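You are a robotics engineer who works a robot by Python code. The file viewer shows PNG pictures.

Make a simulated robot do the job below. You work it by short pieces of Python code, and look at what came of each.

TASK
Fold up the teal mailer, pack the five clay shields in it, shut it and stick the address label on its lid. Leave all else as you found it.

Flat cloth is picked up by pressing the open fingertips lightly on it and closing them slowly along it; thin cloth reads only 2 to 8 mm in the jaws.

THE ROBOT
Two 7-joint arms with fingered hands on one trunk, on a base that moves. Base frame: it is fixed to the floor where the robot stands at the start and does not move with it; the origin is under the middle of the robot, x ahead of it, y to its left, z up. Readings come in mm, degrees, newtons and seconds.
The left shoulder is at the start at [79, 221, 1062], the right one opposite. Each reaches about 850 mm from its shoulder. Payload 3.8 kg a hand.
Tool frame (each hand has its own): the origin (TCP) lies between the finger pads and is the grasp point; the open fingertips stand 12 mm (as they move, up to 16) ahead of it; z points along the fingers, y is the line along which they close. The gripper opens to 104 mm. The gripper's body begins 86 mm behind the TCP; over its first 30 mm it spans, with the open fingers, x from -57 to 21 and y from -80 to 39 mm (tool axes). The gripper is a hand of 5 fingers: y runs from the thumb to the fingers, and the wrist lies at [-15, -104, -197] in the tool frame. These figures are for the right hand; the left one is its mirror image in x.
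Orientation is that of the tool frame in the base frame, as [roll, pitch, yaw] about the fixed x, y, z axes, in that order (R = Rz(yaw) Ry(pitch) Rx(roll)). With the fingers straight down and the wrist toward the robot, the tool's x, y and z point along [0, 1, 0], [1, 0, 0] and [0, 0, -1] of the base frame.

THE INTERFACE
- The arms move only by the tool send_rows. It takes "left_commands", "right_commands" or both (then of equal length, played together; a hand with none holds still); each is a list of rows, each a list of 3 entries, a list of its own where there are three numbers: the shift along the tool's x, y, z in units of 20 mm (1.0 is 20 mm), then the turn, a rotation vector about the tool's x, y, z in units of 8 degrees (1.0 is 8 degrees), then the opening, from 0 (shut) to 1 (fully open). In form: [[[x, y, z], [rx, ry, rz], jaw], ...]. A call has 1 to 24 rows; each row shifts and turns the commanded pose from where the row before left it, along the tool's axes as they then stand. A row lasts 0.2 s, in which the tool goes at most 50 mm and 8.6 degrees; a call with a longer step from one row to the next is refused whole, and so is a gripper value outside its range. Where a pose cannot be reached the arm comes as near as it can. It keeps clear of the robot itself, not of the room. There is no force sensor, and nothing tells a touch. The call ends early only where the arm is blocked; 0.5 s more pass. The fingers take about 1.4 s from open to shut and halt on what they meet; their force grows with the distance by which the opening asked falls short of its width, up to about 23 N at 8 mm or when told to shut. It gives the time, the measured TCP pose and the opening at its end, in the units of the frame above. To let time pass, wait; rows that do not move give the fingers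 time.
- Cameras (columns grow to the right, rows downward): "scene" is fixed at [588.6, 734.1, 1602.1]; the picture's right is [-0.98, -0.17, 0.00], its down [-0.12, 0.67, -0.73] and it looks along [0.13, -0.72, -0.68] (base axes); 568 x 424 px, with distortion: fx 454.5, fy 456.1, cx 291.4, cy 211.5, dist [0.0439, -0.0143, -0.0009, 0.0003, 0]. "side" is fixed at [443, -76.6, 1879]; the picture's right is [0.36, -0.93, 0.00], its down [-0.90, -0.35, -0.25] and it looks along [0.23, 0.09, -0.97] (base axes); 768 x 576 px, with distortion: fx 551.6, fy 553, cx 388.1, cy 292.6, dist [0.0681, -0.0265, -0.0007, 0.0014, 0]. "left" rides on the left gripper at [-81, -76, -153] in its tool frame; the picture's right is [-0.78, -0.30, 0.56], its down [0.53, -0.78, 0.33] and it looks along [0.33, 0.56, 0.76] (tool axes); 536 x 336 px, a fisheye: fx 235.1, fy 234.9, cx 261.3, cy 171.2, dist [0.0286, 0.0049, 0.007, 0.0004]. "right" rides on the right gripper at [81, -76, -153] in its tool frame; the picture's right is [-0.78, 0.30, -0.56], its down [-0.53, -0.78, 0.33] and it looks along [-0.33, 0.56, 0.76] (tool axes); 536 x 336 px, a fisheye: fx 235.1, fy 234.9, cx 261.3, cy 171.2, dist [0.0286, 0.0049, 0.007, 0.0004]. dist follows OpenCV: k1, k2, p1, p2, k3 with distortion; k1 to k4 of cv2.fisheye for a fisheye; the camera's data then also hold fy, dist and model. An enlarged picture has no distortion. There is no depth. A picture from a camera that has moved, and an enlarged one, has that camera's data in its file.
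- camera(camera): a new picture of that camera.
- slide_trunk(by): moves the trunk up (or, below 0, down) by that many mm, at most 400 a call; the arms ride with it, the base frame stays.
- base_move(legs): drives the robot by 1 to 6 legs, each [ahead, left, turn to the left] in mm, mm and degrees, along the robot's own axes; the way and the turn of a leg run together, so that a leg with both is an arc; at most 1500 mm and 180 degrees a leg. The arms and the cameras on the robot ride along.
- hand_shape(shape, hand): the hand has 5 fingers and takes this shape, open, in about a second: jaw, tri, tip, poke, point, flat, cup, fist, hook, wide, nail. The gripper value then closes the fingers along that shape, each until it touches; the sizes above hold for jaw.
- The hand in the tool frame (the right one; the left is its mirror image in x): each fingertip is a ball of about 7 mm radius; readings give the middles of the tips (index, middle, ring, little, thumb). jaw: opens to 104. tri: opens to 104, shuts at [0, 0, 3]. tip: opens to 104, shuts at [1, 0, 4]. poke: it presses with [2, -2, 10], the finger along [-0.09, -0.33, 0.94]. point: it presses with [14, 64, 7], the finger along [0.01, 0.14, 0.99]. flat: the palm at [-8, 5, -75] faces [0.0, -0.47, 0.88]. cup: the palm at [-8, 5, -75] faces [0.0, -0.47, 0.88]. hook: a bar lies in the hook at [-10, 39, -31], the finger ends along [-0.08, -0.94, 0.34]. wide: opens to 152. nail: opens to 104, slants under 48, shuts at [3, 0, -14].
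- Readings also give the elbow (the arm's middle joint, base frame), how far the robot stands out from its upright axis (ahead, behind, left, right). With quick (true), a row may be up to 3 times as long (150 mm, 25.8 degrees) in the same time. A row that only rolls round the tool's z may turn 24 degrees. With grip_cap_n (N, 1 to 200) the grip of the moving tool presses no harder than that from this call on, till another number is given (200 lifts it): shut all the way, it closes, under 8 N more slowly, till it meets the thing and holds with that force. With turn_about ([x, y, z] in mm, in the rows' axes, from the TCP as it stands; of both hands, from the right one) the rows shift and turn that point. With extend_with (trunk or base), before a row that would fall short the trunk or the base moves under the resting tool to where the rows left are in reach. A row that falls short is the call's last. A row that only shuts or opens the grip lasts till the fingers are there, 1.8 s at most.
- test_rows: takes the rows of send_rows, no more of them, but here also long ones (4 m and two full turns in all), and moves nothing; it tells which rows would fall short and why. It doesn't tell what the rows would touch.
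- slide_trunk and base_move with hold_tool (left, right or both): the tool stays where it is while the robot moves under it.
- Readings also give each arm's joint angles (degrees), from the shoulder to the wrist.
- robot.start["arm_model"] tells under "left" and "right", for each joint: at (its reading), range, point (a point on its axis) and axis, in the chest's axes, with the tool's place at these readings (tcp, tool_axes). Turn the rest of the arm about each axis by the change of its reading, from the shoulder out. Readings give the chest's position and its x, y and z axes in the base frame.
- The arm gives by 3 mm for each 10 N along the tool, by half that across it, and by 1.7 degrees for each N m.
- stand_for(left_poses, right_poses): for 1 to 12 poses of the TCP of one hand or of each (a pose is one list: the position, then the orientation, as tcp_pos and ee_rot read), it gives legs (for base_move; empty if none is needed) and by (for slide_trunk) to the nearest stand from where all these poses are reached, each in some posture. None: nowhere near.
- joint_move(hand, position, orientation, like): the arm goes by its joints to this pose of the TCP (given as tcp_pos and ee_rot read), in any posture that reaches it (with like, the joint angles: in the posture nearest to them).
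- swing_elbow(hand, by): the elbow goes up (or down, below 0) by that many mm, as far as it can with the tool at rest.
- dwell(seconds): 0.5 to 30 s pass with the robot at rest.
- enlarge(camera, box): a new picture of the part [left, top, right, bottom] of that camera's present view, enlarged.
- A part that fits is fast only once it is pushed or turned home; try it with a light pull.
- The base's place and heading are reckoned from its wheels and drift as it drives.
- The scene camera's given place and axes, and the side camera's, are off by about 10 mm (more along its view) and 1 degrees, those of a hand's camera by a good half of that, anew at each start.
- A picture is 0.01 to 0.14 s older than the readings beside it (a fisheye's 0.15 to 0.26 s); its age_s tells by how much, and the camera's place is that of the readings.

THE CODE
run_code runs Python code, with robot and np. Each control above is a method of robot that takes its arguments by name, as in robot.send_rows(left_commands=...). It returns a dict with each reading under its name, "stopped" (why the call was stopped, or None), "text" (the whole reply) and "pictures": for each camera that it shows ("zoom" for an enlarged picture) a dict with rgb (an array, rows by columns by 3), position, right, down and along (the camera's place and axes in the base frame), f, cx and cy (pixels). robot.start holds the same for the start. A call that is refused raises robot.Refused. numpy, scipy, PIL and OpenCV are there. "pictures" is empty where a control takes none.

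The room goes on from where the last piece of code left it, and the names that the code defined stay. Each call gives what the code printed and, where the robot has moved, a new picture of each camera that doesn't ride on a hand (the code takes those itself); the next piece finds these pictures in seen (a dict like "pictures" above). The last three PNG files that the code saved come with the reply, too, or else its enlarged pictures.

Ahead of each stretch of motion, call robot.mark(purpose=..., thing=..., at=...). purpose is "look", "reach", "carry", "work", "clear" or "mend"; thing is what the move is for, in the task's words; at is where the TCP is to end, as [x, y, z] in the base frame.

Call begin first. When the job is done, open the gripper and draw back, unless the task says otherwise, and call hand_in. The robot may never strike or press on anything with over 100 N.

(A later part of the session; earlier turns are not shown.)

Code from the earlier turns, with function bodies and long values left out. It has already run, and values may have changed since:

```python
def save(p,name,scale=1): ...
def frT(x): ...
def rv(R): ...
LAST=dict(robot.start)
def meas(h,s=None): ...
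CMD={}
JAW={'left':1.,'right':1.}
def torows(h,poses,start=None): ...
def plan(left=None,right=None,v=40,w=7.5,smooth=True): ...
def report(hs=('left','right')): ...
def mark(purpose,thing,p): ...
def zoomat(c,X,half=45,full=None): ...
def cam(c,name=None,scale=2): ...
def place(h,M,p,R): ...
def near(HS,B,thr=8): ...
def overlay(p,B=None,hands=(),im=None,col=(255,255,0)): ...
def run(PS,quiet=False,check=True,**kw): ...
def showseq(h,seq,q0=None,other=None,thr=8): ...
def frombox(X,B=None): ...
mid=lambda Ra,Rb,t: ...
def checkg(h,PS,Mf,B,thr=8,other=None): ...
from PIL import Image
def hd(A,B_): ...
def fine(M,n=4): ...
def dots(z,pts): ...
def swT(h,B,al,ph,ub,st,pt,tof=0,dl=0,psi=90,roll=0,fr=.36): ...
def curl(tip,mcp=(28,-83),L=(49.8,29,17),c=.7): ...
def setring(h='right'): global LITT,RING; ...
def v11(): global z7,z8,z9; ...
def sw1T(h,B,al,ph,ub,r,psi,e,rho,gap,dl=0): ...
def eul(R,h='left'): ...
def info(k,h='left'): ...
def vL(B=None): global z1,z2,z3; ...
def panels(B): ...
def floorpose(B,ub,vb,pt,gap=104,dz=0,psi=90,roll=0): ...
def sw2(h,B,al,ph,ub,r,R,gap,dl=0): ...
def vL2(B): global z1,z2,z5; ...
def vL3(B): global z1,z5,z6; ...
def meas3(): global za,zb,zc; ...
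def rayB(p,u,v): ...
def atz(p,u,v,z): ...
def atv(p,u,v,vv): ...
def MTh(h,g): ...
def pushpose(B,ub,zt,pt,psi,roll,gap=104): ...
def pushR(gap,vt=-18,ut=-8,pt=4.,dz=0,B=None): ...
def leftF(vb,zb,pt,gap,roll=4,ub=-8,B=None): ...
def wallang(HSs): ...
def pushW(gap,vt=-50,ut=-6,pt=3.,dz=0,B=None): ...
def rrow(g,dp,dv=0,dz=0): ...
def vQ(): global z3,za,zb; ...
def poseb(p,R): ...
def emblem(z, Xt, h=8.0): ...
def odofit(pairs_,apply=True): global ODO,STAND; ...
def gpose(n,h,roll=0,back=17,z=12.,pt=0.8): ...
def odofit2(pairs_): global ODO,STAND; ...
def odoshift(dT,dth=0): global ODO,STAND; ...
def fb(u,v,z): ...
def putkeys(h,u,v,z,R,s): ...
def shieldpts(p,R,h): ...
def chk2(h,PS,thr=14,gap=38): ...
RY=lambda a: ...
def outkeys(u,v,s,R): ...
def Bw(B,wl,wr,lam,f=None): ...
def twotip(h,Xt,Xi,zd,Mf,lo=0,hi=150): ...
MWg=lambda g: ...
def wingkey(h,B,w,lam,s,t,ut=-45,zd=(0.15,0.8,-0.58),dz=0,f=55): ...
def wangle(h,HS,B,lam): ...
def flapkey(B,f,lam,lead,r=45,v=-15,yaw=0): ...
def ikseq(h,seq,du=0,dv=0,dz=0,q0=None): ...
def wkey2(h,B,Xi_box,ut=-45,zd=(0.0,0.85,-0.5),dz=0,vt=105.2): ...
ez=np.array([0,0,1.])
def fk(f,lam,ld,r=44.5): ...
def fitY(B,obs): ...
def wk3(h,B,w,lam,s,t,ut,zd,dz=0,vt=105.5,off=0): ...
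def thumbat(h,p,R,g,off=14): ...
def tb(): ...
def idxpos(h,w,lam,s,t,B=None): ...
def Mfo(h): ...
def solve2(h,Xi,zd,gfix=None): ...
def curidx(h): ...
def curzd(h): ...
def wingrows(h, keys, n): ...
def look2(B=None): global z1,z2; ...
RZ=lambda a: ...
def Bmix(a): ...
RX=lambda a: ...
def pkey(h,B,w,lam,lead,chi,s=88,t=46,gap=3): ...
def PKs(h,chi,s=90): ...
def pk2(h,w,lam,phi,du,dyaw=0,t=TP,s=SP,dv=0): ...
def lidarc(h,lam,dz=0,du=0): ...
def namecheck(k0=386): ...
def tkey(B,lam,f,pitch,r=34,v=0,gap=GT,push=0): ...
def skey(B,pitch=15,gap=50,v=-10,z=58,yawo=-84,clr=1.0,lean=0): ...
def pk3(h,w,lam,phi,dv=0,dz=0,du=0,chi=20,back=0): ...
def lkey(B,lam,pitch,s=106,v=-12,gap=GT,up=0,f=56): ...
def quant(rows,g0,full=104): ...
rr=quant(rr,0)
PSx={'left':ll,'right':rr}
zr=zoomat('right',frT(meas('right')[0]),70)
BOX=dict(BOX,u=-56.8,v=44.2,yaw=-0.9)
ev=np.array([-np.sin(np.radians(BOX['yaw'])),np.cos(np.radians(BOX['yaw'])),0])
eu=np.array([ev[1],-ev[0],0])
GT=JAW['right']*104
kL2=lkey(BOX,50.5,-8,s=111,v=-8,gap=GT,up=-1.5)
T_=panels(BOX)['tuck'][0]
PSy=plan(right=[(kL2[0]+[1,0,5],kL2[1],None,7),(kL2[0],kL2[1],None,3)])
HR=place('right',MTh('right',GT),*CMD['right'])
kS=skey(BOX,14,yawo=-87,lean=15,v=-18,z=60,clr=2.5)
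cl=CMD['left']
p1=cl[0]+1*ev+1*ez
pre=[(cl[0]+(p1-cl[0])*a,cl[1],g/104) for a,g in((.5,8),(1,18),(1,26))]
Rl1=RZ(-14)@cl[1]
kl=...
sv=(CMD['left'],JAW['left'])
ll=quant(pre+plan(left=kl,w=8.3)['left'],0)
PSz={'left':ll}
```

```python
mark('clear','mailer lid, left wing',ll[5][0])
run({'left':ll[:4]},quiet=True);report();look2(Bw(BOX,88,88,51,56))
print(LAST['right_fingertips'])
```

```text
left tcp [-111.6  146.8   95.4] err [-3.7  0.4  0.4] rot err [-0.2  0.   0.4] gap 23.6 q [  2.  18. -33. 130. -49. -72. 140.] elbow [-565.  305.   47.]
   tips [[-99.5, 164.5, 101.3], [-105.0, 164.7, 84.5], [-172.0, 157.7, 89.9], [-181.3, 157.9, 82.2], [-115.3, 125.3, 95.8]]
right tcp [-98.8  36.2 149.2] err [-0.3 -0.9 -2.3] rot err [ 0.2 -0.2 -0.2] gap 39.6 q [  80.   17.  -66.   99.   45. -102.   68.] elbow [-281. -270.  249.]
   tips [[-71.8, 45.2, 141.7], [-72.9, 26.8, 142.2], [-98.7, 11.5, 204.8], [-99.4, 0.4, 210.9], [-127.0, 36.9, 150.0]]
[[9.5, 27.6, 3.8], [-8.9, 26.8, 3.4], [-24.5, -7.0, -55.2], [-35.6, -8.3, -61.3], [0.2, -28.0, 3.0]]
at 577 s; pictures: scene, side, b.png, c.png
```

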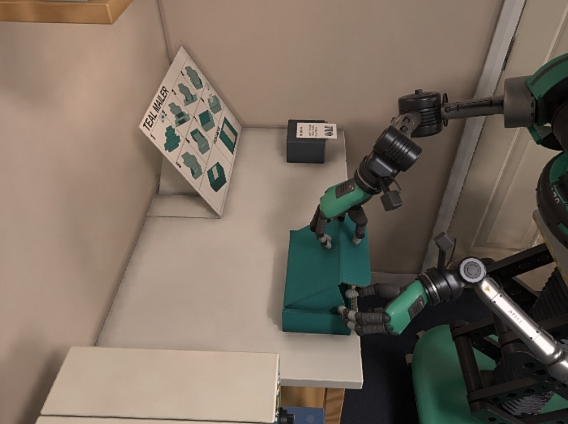

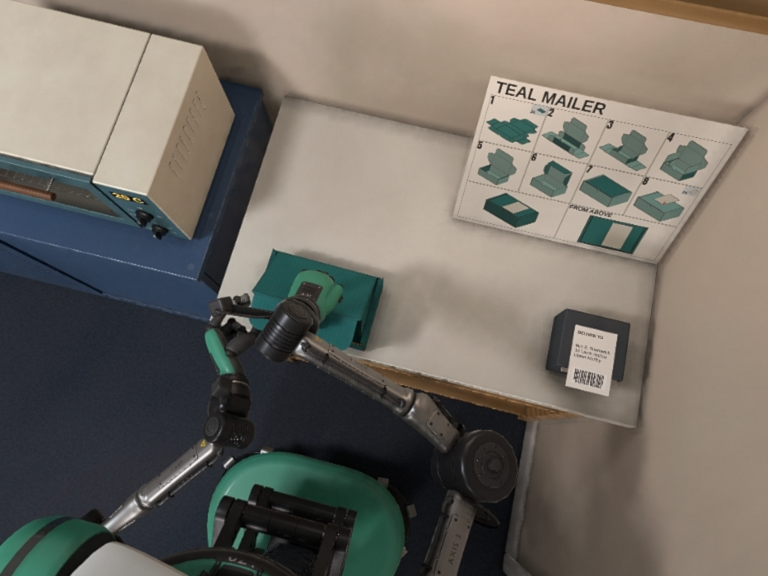

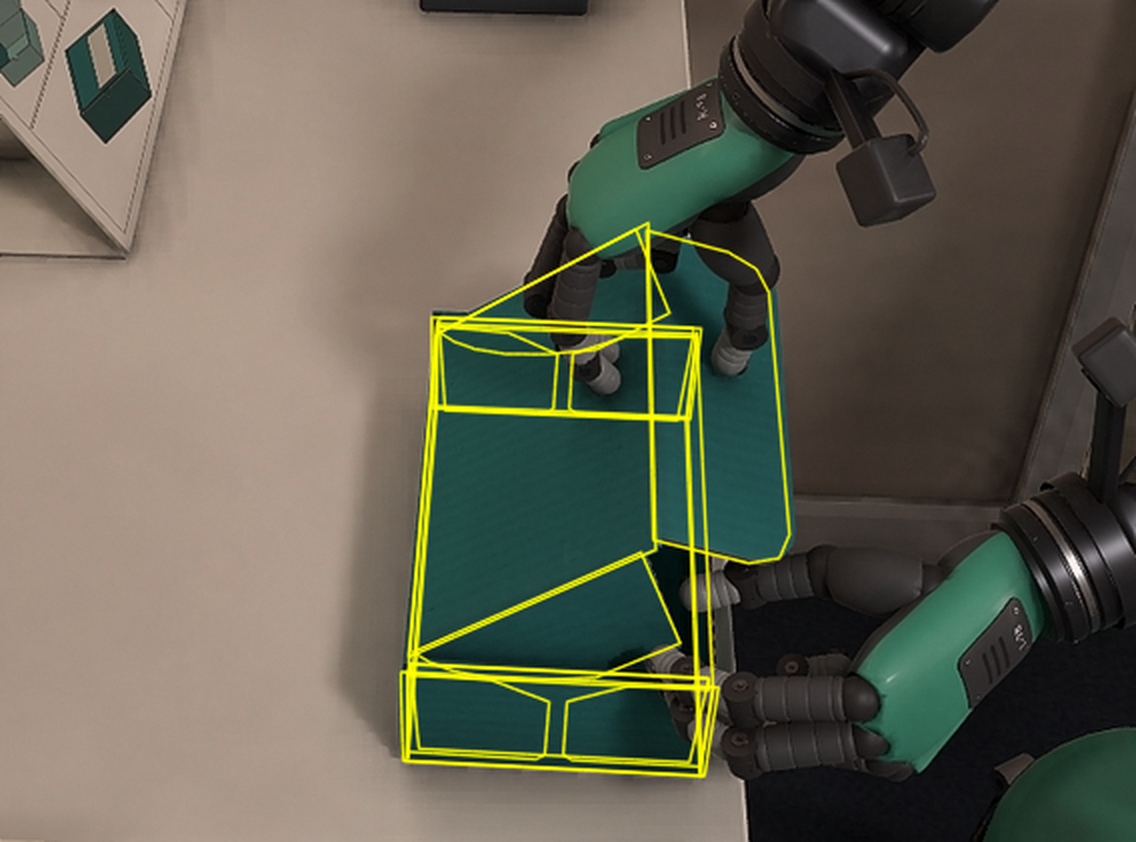

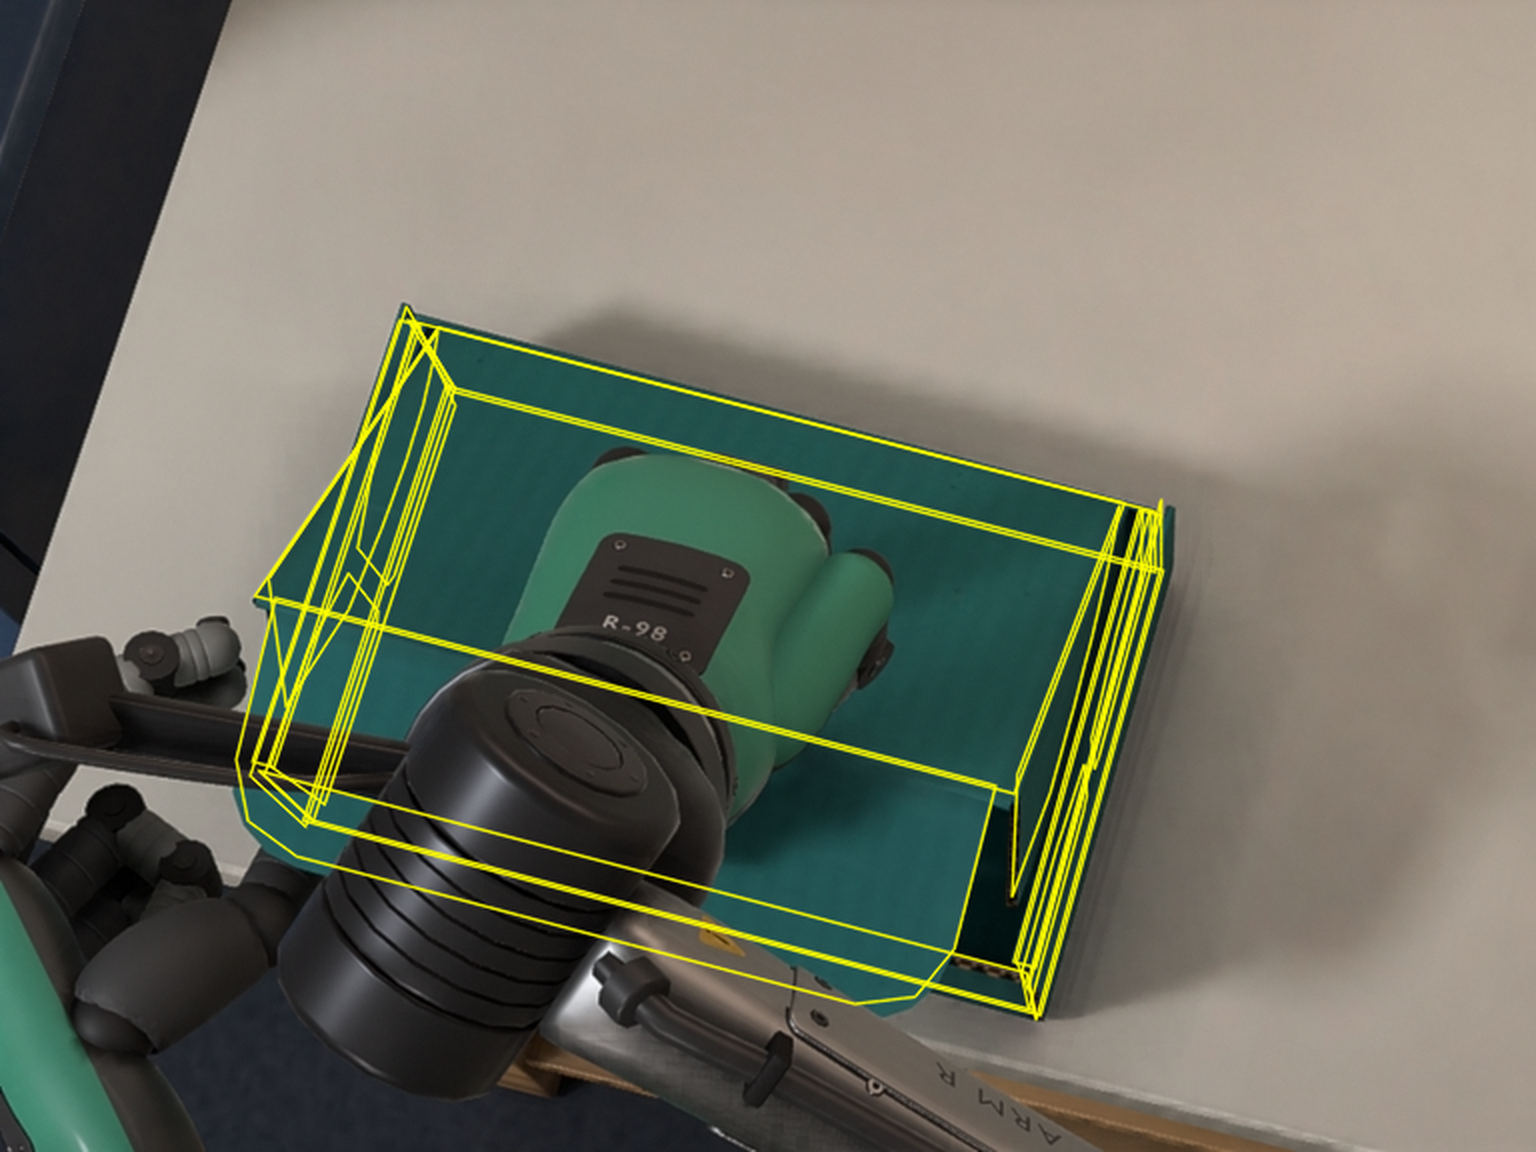

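```python
BOX=Bw(dict(BOX,u=-57.2,yaw=-1.1),88,88,52,56)
kS=skey(BOX,14,yawo=-87,lean=15,v=-14,z=60,clr=2.0)
kl=[(p1-32*eu+10*ev+2*ez,mid(cl[1],Rl1,.8),26/104,18),(fb(-62,152,108),mid(Rl1,kS[1],.08),30/104,26),(fb(-18,172,150),mid(Rl1,kS[1],.35),40/104,32),(fb(38,124,168),mid(Rl1,kS[1],.7),50/104,34),(kS[0]+20*eu+14*ev+60*ez,mid(Rl1,kS[1],.96),50/104,30),(kS[0]+9*eu+2*ev+12*ez,kS[1],50/104,20),(kS[0],kS[1],50/104,7)]
ll=quant(plan(left=kl,w=8.3)['left'],JAW['left']);PSz={'left':ll};checkg('left',PSz,lambda j:MTh('left',j*104),BOX,thr=26)
print([round(hd(HR,place('left',MTh('left',b[2]*104),*b[:2]))) for b in ll],ll[-1][2]*104)
mark('reach','mailer back wall (to steady it)',kS[0])
run(PSz,quiet=True);report();look2(BOX)
zl=zoomat('left',frT(meas('left')[0]),70);Image.fromarray(overlay(zl,BOX)).resize((900,900),Image.LANCZOS).save('a.png')
print(near(place('left',fine(MTh('left',50),2),*meas('left')),BOX,20))
```

```text
left 25 rows {'index/back': (2.1, 24), 'index/lid': (2.1, 24), 'thumb/back': (3.6, 24), 'thumb/lid': (3.6, 24), 'thumb/tuck': (11.9, 0), 'middle/outL': (12.6, 0), 'middle/spL': (12.6, 0), 'index/wingL': (15.5, 0), 'cam/lid': (15.6, 24), 'middle/wingL': (16.0, 0), 'middle/front': (17.2, 0), 'middle/inL': (17.2, 0), 'middle/efL': (17.4, 0), 'thumb/wingL': (17.7, 0), 'cam/wingL': (18.2, 24), 'cam/tuck': (20.1, 24), 'middle/back': (20.4, 24), 'middle/lid': (20.4, 24), 'thumb/front': (20.7, 0), 'wrist/oven': (22.5, 17), 'thumb/outL': (22.6, 1), 'thumb/spL': (23.3, 1), 'thumb/inL': (23.3, 1)}
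[84, 98, 107, 112, 113, 114, 115, 116, 118, 118, 116, 112, 108, 97, 87, 75, 67, 63, 59, 52, 46, 43, 42, 41, 40] 50.0
left tcp [30.3 60.7 57.6] err [-0.2 -0.2 -0.2] rot err [-0.2 -0.   0.1] gap 48.1 q [ 75.  29. -67.  62. -68.  56.  99.] elbow [-304.  350.  237.]
   tips [[21.4, 27.9, 59.6], [38.5, 28.8, 64.7], [40.2, 81.9, 114.6], [48.6, 85.6, 122.4], [32.9, 91.3, 47.0]]
right tcp [-98.6  36.3 149. ] err [-0.1 -0.7 -2.5] rot err [ 0.2 -0.2 -0.2] gap 39.1 q [  80.   17.  -66.   99.   45. -101.   68.] elbow [-284. -272.  250.]
   tips [[-71.6, 45.4, 141.5], [-72.1, 26.9, 141.1], [-98.5, 11.6, 204.6], [-99.2, 0.5, 210.7], [-126.7, 37.1, 149.8]]
{'index/back': 1.8, 'index/lid': 1.8, 'thumb/back': 3.1, 'thumb/lid': 3.1, 'cam/lid': 15.3, 'cam/wingL': 17.9, 'cam/tuck': 19.9}
at 583 s; pictures: scene, side, b.png, c.png, a.png
```

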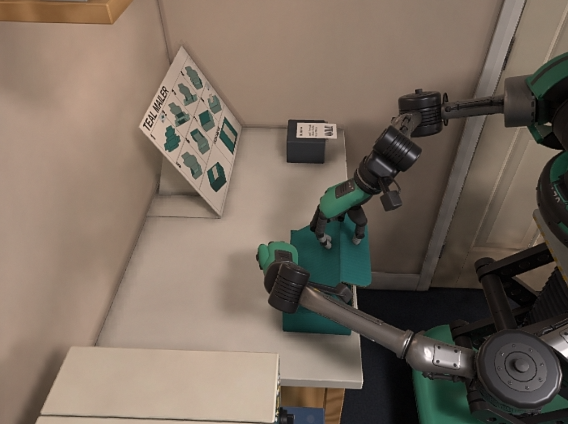

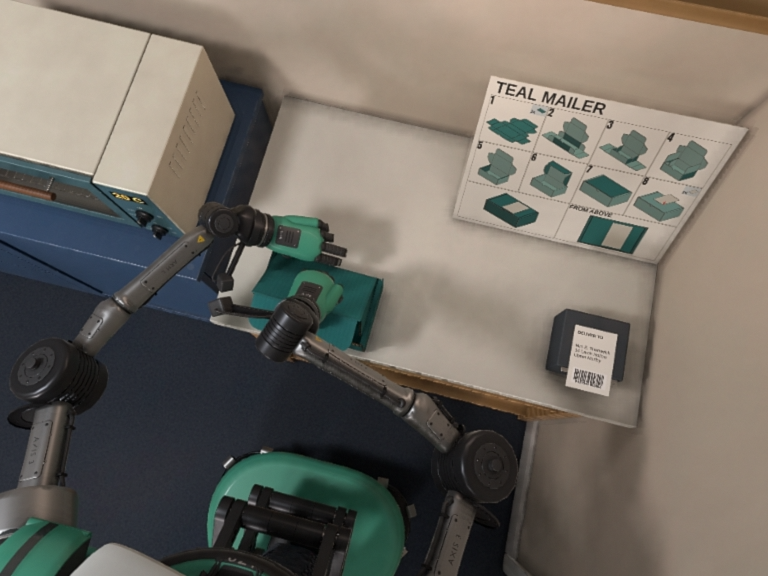

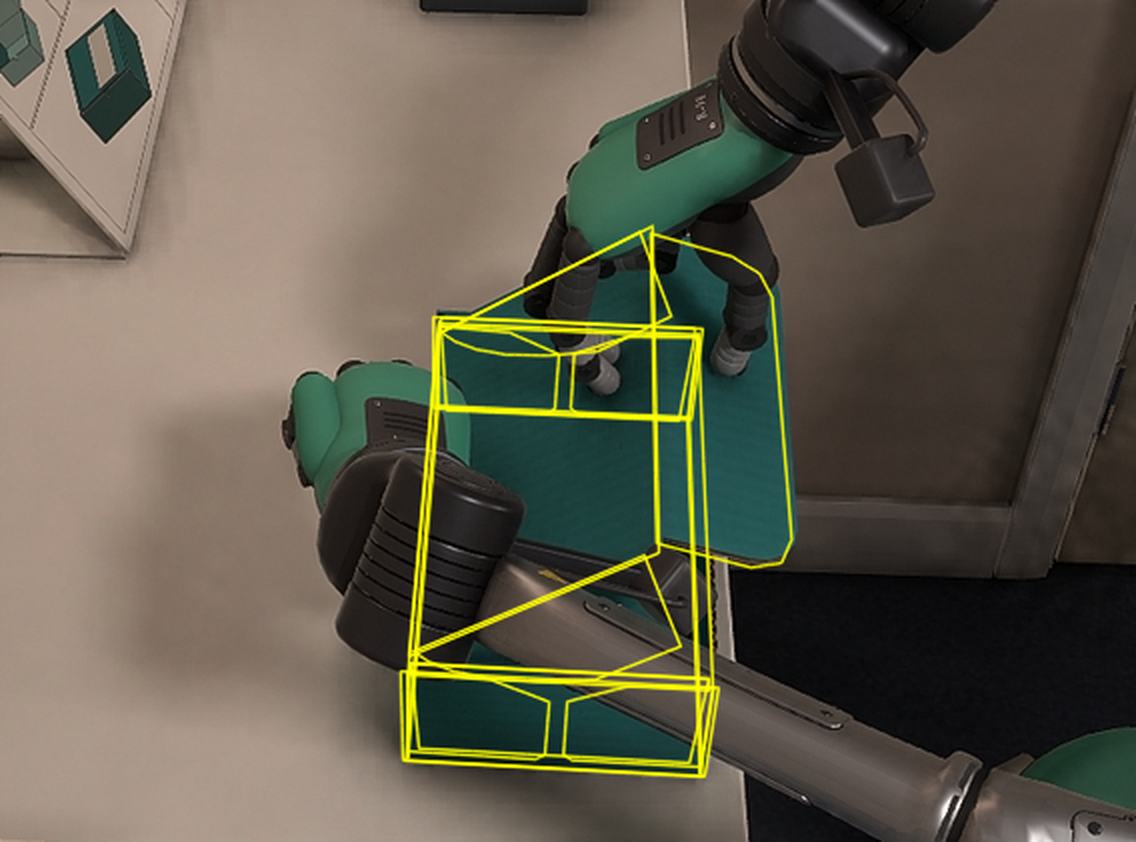

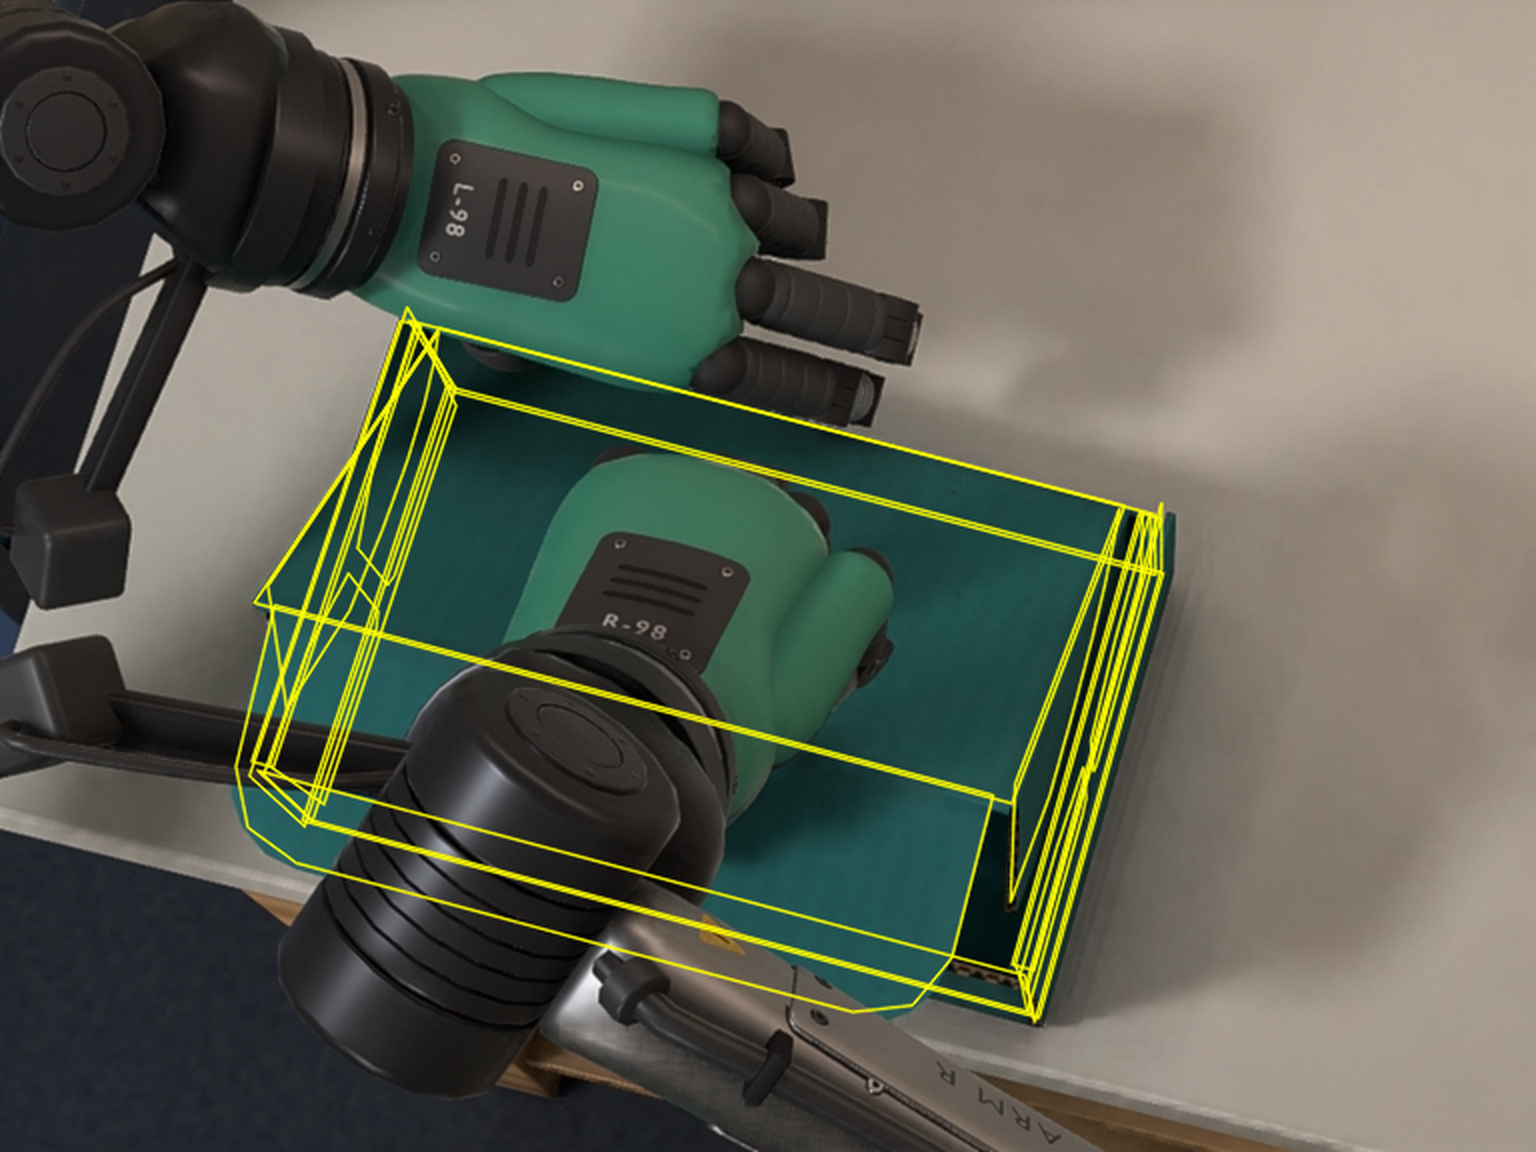

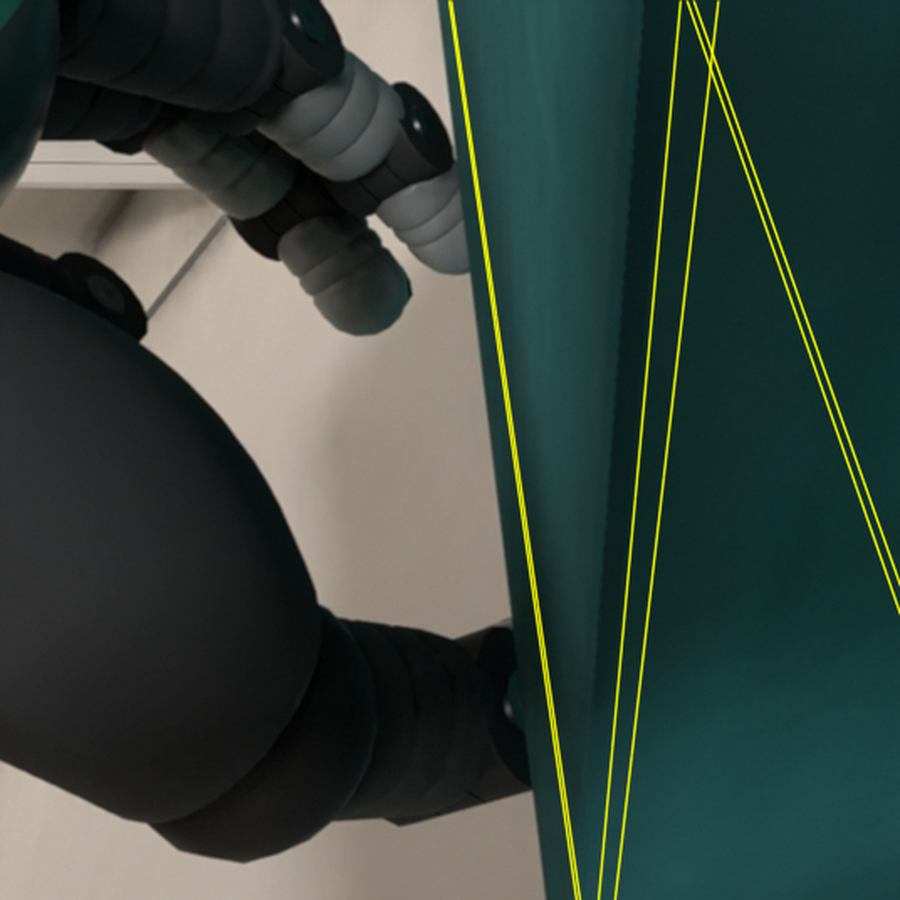

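```python
BT_=dict(BOX,u=BOX['u']+0.5)
TK=[(52,62,-5,34),(52,78,4,34.5),(52,95,15,35),(53,112,28,35)]
seq=[tkey(BT_,a[0],a[1],a[2],r=a[3],v=-8,gap=GT) for a in TK]
HLs=place('left',MTh('left',50),*CMD['left'])
showseq('right',seq,other=HLs,thr=12)
PS1=plan(right=[(k[0],k[1],None,7) for k in seq],w=4.5)
n_=len(PS1['right']);cl=CMD['left'];PS1['left']=[(cl[0]-3.5*eu*min(1,(i+1)/3),cl[1],JAW['left']) for i in range(n_)]
mark('work','mailer lid flap',seq[-1][0])
run(PS1,quiet=True);report();Bx=seq[-1][3];look2(Bx);print(LAST['right_fingertips'])
zb=zoomat('scene',frT(frombox([-45,80,105])),30);save(zb,'a0.png');Image.fromarray(overlay(zb,Bx)).resize((1136,842),Image.LANCZOS).save('a.png')
```

```text
[-100.   37.  142.] [104.  22. -93. 102.  63. -83.  83.] e 0 d 439 oth 39 {'middle/lid': -5.4, 'index/lid': -5.3, 'thumb/tuck': 0.2}
[-98.  37. 137.] [102.  23. -94. 108.  51. -84.  89.] e 0 d 415 oth 41 {'middle/lid': -4.5, 'index/lid': -4.3, 'thumb/tuck': 0.2}
[-94.  37. 133.] [ 95.  24. -92. 113.  33. -89.  92.] e 0 d 393 oth 41 {'middle/lid': -0.8, 'index/lid': -0.7, 'thumb/tuck': 0.2}
[-89.  37. 130.] [ 74.  23. -81. 117.   3. -94.  82.] e 0 d 377 oth 42 {'thumb/tuck': 0.2, 'middle/lid': 5.3, 'index/lid': 5.3, 'ring/tuck': 10.1, 'ring/lid': 10.1}
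left tcp [27.1 60.4 60.1] err [ 0.1 -0.6  2.3] rot err [-0.2 -0.1  0.3] gap 49.5 q [ 75.  30. -67.  63. -68.  56. 100.] elbow [-306.  351.  236.]
   tips [[19.9, 28.6, 62.3], [35.4, 28.5, 67.2], [36.7, 81.7, 117.1], [45.2, 85.4, 124.9], [30.2, 92.1, 49.5]]
right tcp [-92.9  37.8 129.9] err [-4.  1. -0.] rot err [ 0.   0.1 -0.1] gap 40.7 q [ 77.  23. -84. 117.   5. -95.  85.] elbow [-302. -300.  229.]
   tips [[-66.5, 46.8, 139.5], [-67.5, 29.7, 138.9], [-125.4, 14.0, 175.4], [-129.6, 3.0, 180.2], [-116.6, 37.7, 115.5]]
[[9.5, 27.6, 3.8], [-7.6, 26.7, 4.0], [-24.5, -7.0, -55.2], [-35.6, -8.3, -61.3], [-0.6, -27.7, 1.6]]
at 586 s; pictures: scene, side, c.png, a0.png, a.png
```

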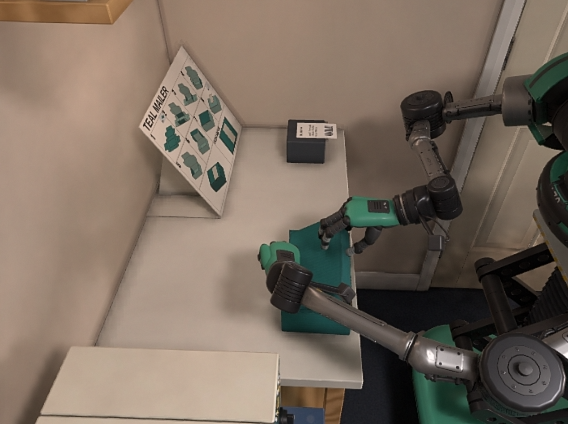

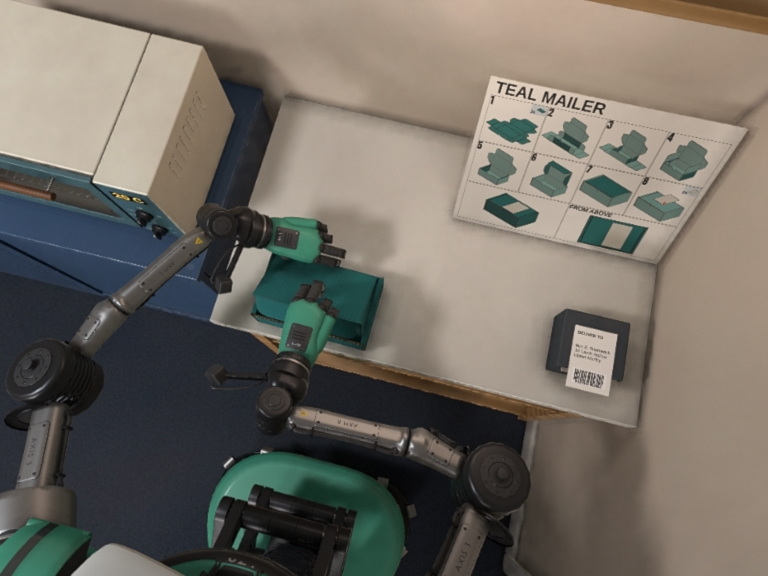

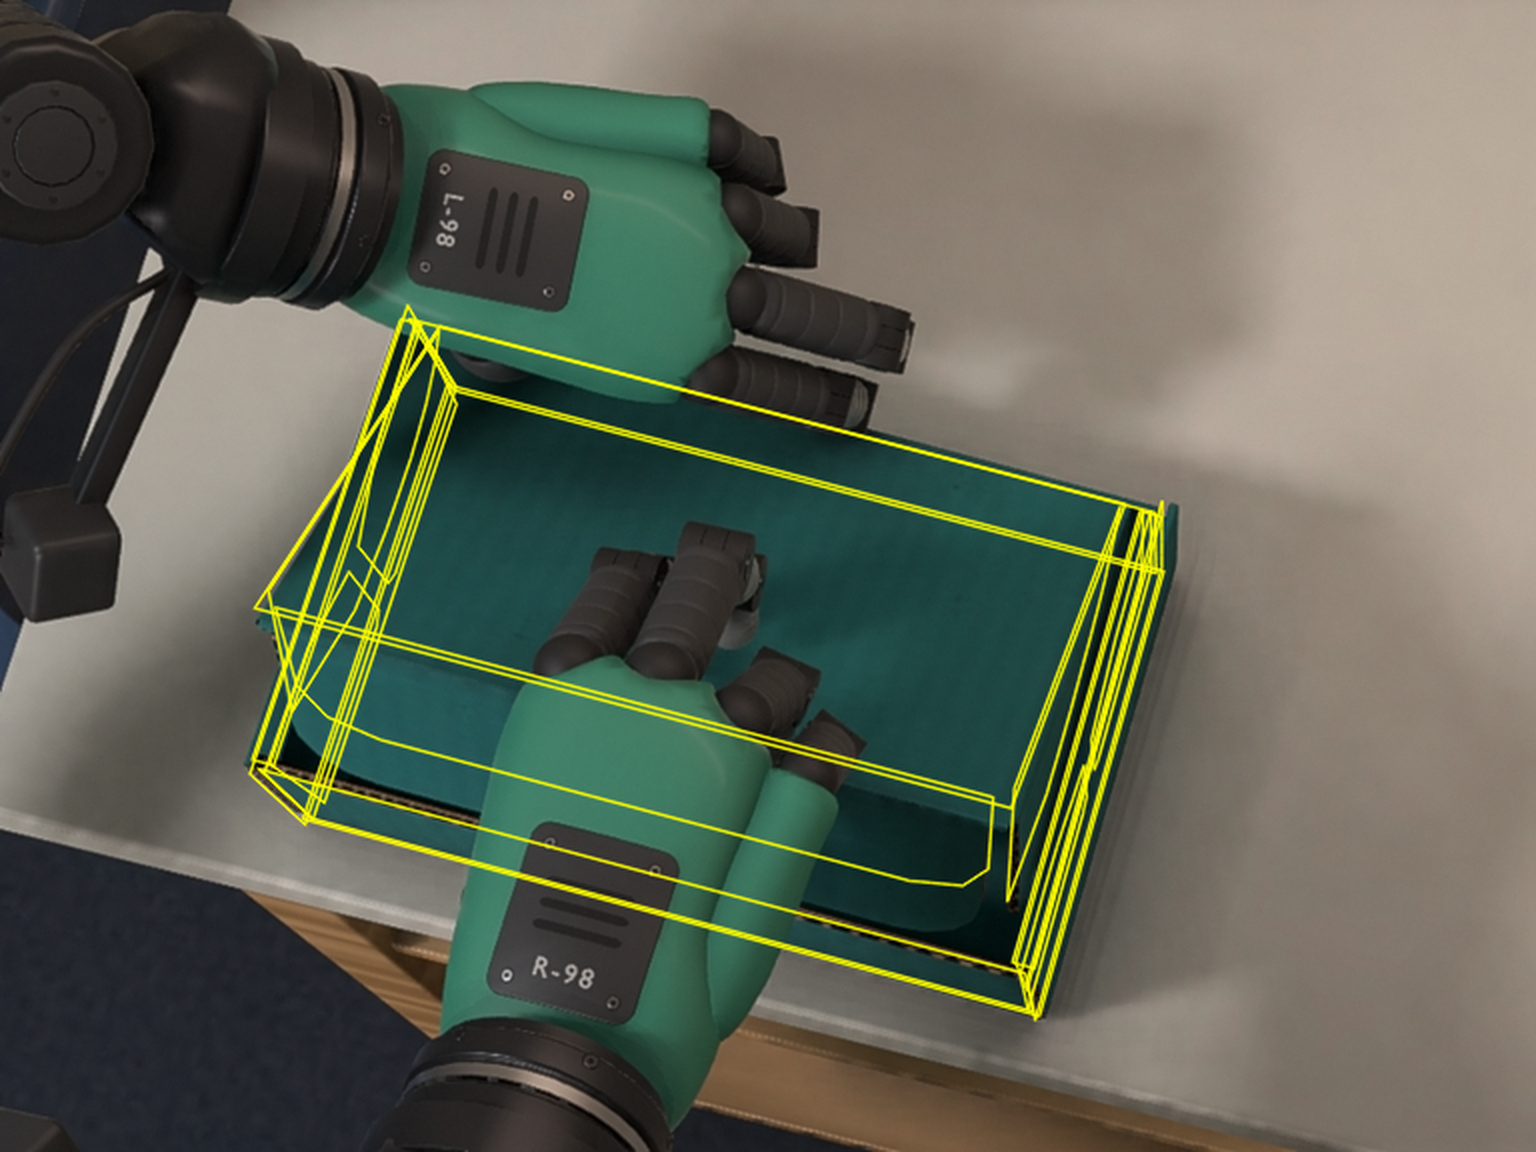

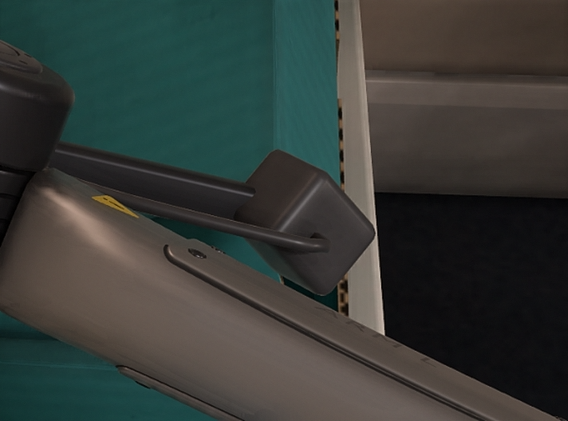

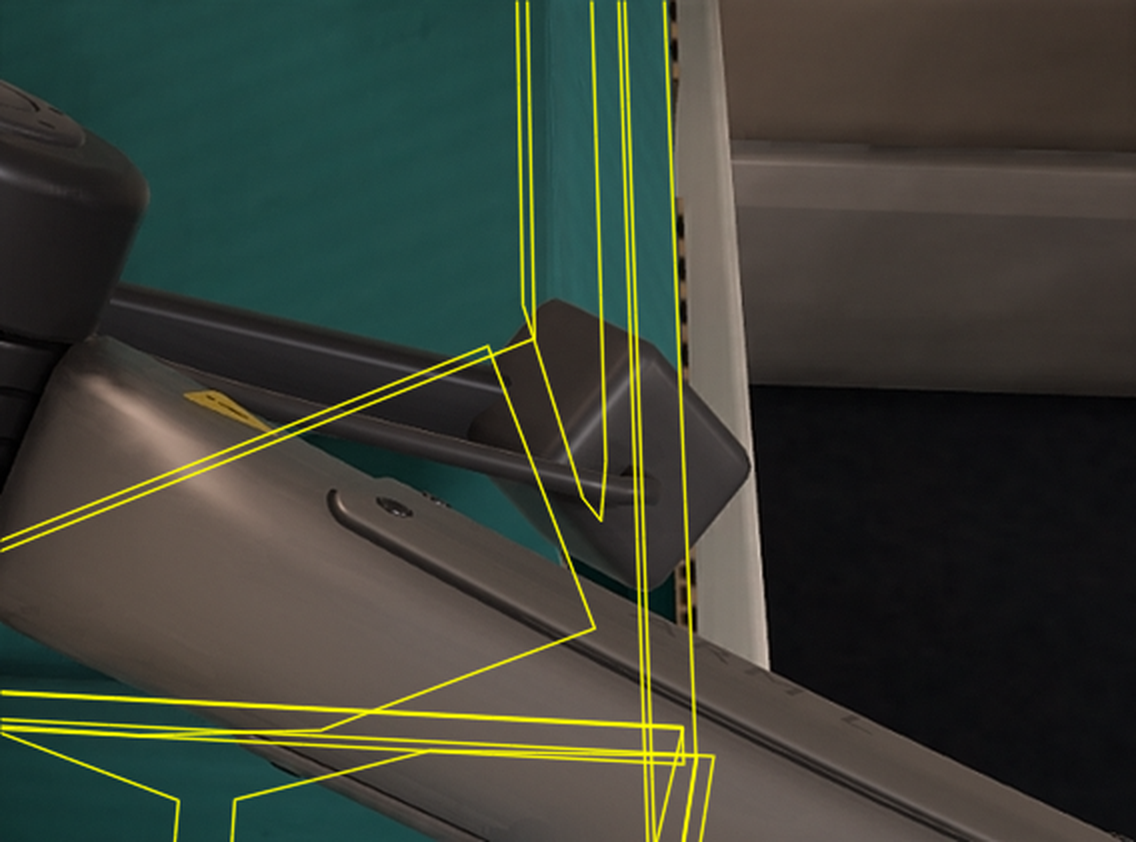

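```python
import inspect
print(BOX, BT_, GT)
look2(Bw(BOX,90,90,56,100)) if False else None
```

```text
{'u': -57.2, 'v': 44.2, 'yaw': -1.1, 'tilt': 0, 'front': 90, 'back': 90.8, 'lid': 51.2, 'tuck': 56, 'wingL': 88, 'wingR': 88, 'efL': 90, 'efR': 90, 'ebL': 90, 'ebR': 90, 'outL': 90, 'outR': 90, 'spL': 90, 'spR': 90, 'inL': 90, 'inR': 90, 'roll': 0} {'u': -56.7, 'v': 44.2, 'yaw': -1.1, 'tilt': 0, 'front': 90, 'back': 90.8, 'lid': 51.2, 'tuck': 56, 'wingL': 88, 'wingR': 88, 'efL': 90, 'efR': 90, 'ebL': 90, 'ebR': 90, 'outL': 90, 'outR': 90, 'spL': 90, 'spR': 90, 'inL': 90, 'inR': 90, 'roll': 0} 40.0
at 586 s; pictures: none, as the robot has not moved
```

```python
report()
Bn=Bw(BT_,89,89,56,99)
look2(Bn)
pr=cam('right');Image.fromarray(pr['rgb']).resize((1072,672),Image.LANCZOS).save('a.png')
```

```text
left tcp [27.1 60.4 60.1] err [ 0.1 -0.6  2.3] rot err [-0.2 -0.1  0.3] gap 49.5 q [ 75.  30. -67.  63. -68.  56. 100.] elbow [-306.  351.  236.]
   tips [[19.9, 28.6, 62.3], [35.4, 28.5, 67.2], [36.7, 81.7, 117.1], [45.2, 85.4, 124.9], [30.2, 92.1, 49.5]]
right tcp [-92.9  37.8 129.9] err [-4.  1. -0.] rot err [ 0.   0.1 -0.1] gap 40.7 q [ 77.  23. -84. 117.   5. -95.  85.] elbow [-302. -300.  229.]
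   tips [[-66.5, 46.8, 139.5], [-67.5, 29.7, 138.9], [-125.4, 14.0, 175.4], [-129.6, 3.0, 180.2], [-116.6, 37.7, 115.5]]
at 586 s; pictures: b.png, c.png, a.png
```

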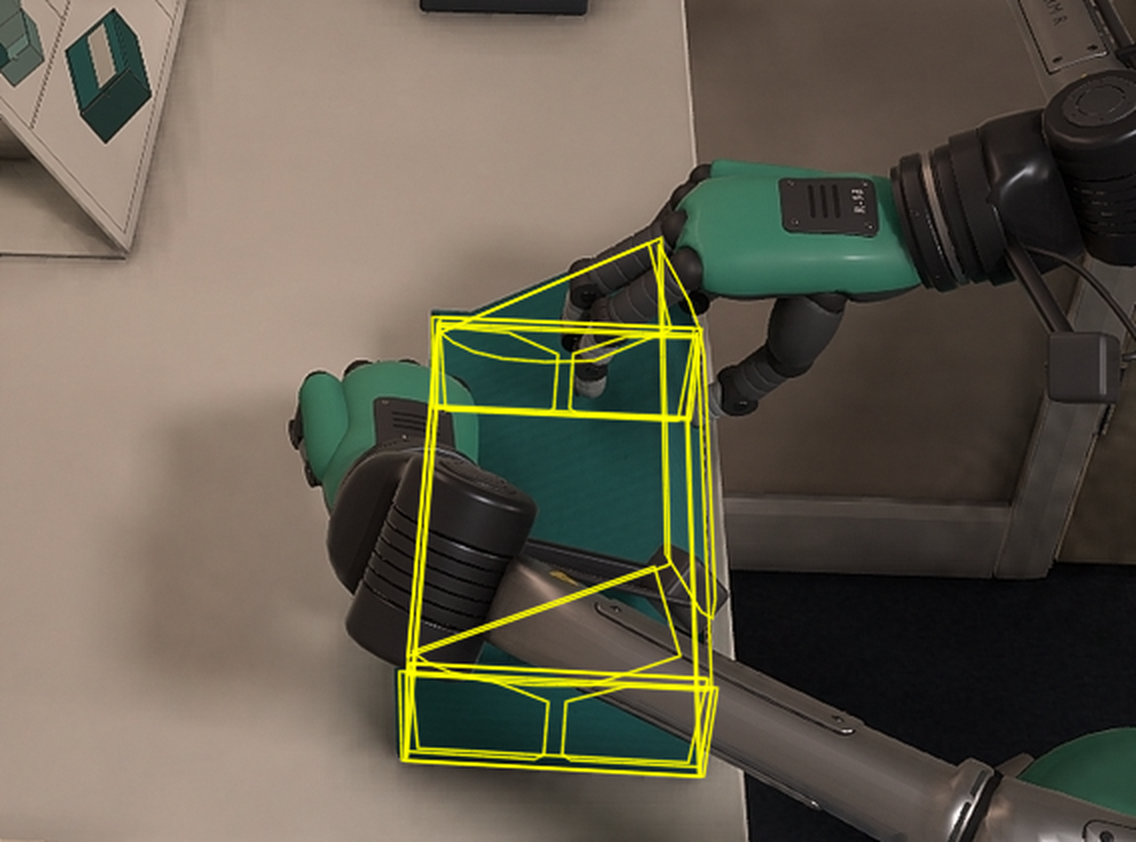

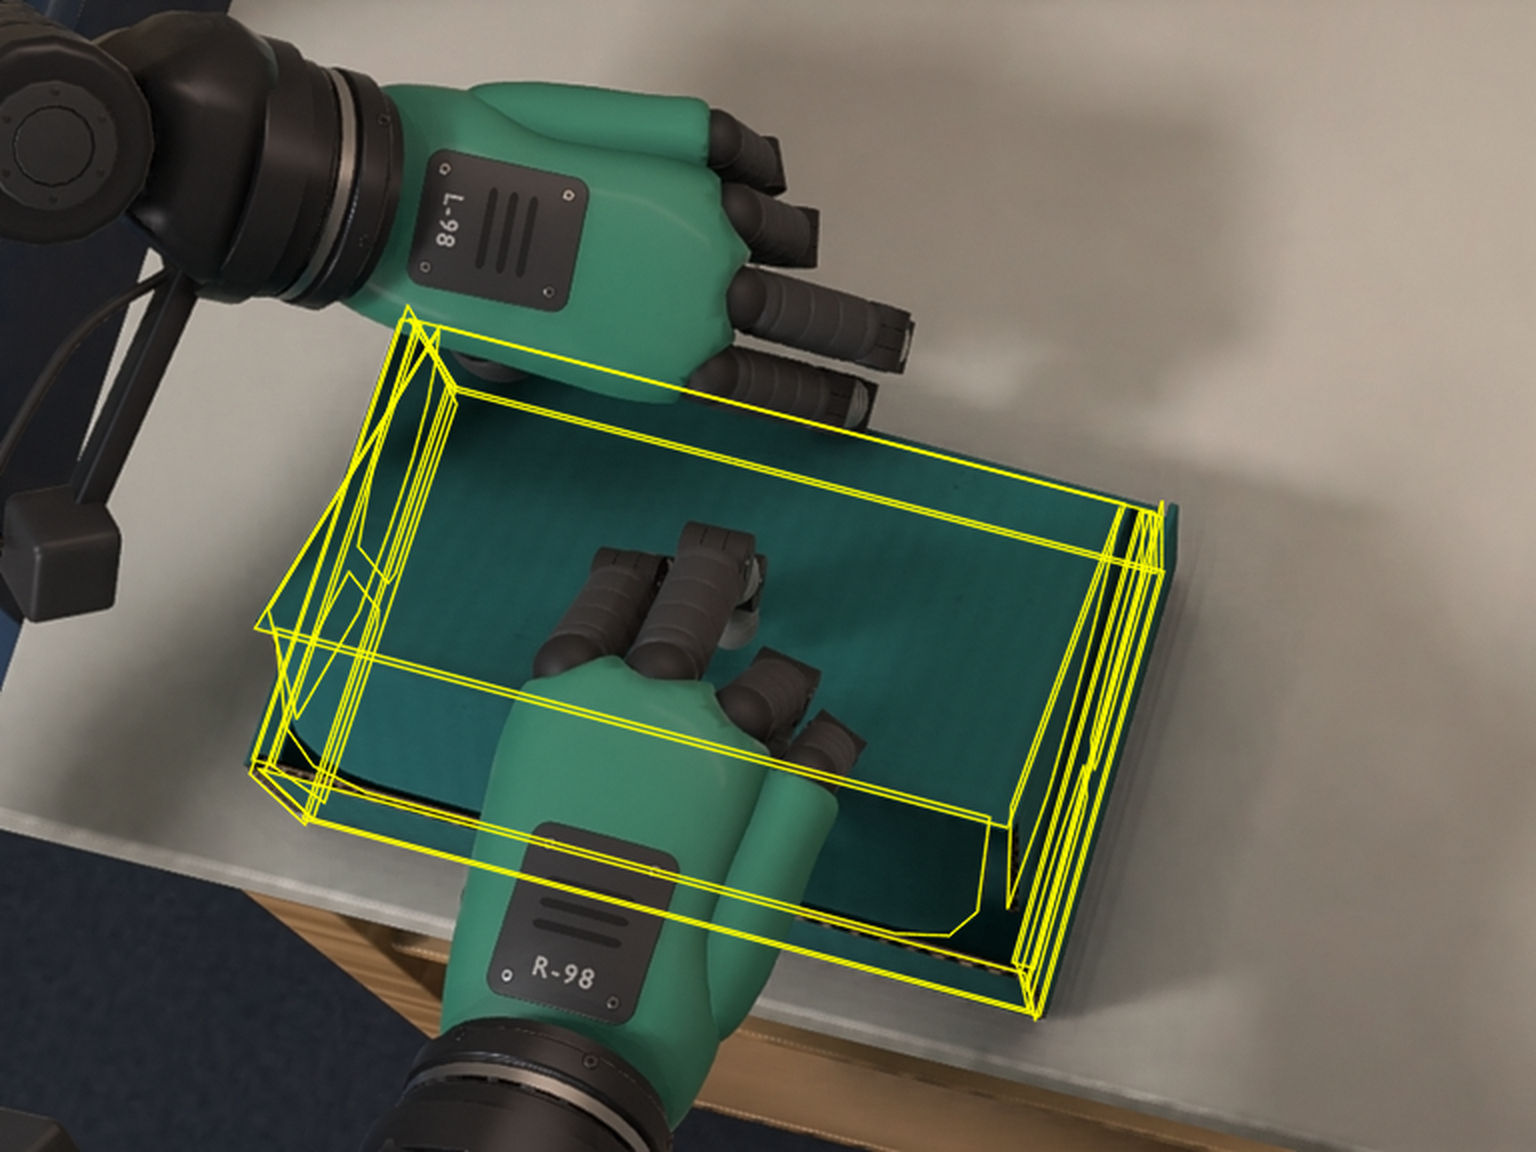

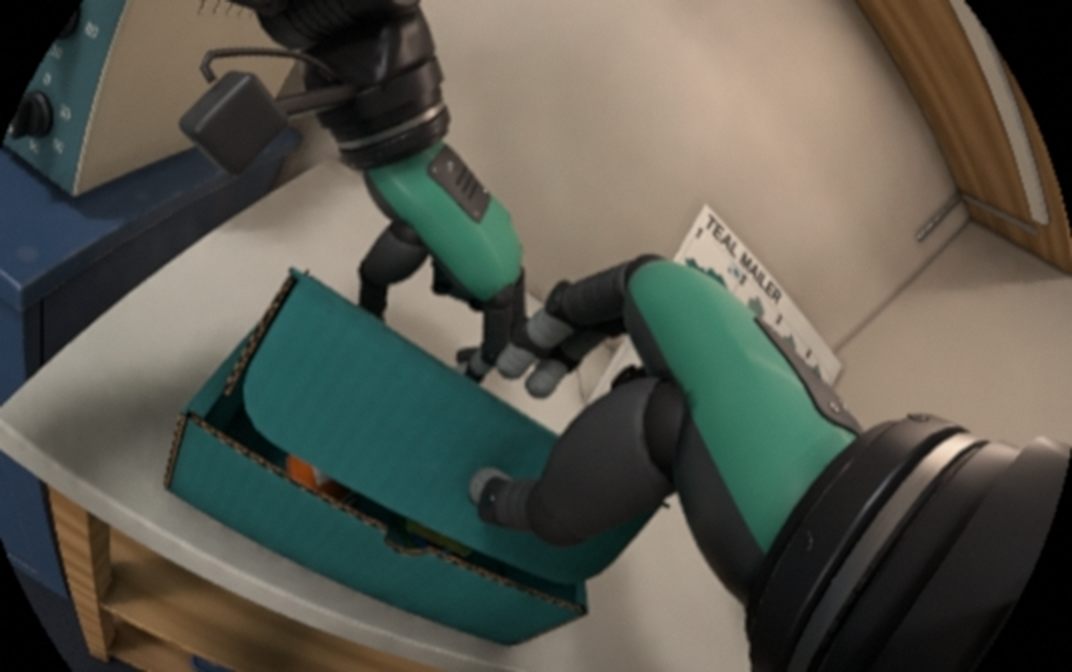

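```python
am=robot.start['arm_model']['right']
print([ (j['range']) for j in am['joints']] if 'joints' in am else am)
print(LAST['text'])
look2()
```

```text
{'at': [3.88, 118.29, 31.31, 106.26, 103.91, -66.86, 31.69], 'range': [[-66.0, 170.0], [-23.0, 147.0], [-147.0, 147.0], [2.0, 144.0], [-164.0, 164.0], [-115.0, 115.0], [-172.0, 172.0]], 'point': [[39.7, -152.1, 0.2], [39.7, -221.1, 0.2], [36.9, -298.3, 41.6], [54.6, -471.0, 153.5], [144.2, -443.3, 209.1], [322.0, -335.6, 289.8], [364.8, -335.6, 255.2]], 'axis': [[0.0, -1.0, 0.0], [-0.9977, 0.0, -0.0679], [-0.0322, -0.8806, 0.4728], [-0.5695, 0.4049, 0.7153], [0.7975, 0.483, 0.3616], [0.3301, -0.851, 0.4085], [0.7778, 0.0, -0.6285]], 'slides': [False, False, False, False, False, False, False], 'tcp': [471.3, -320.6, 123.8], 'tool_axes': [[0.0001, 1.0, 0.0001], [0.97, -0.0001, 0.2429], [0.2429, 0.0001, -0.97]]}
t: 585.6
left_tcp_pos: [720.1, 149.6, 860.1]
left_ee_rot: [165.0, -15.1, 9.6]
left_finger_gap: 49.5
left_shape: tri
left_fingertips: [[-7.6, 31.5, 4.0], [8.6, 32.4, 3.5], [25.0, -6.6, -55.9], [35.3, -8.5, -61.9], [1.5, -33.4, 2.8]]
left_joint angles: [75.2, 29.8, -67.4, 63.3, -68.1, 56.0, 100.2]
left_elbow: [353.3, 395.5, 1035.8]
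right_tcp_pos: [604.0, 112.0, 929.9]
right_ee_rot: [152.1, 0.0, 96.1]
right_finger_gap: 40.7
right_shape: tri
right_fingertips: [[9.5, 27.6, 3.8], [-7.6, 26.7, 4.0], [-24.5, -7.0, -55.2], [-35.6, -8.3, -61.3], [-0.6, -27.7, 1.6]]
right_joint angles: [76.6, 23.3, -83.9, 117.0, 5.1, -94.9, 85.1]
right_elbow: [439.3, -250.1, 1029.5]
left joints allow a turn about the tool's z of: [40.0, -30.0]
right joints allow a turn about the tool's z of: [30.0, -260.0]
trunk travel left (down, up): [-211.0, 245.0]
robot x, y, heading: [95.1, 18.1, 7.2]
stands out: [681.0, 379.0, 419.0, 364.0]
chest position: [107.6, 22.2, 1138.1]
chest axes: [[0.9805, 0.1194, -0.1562], [-0.1209, 0.9927, 0.0], [0.1551, 0.0189, 0.9877]]
at 586 s; pictures: b.png, c.png
```

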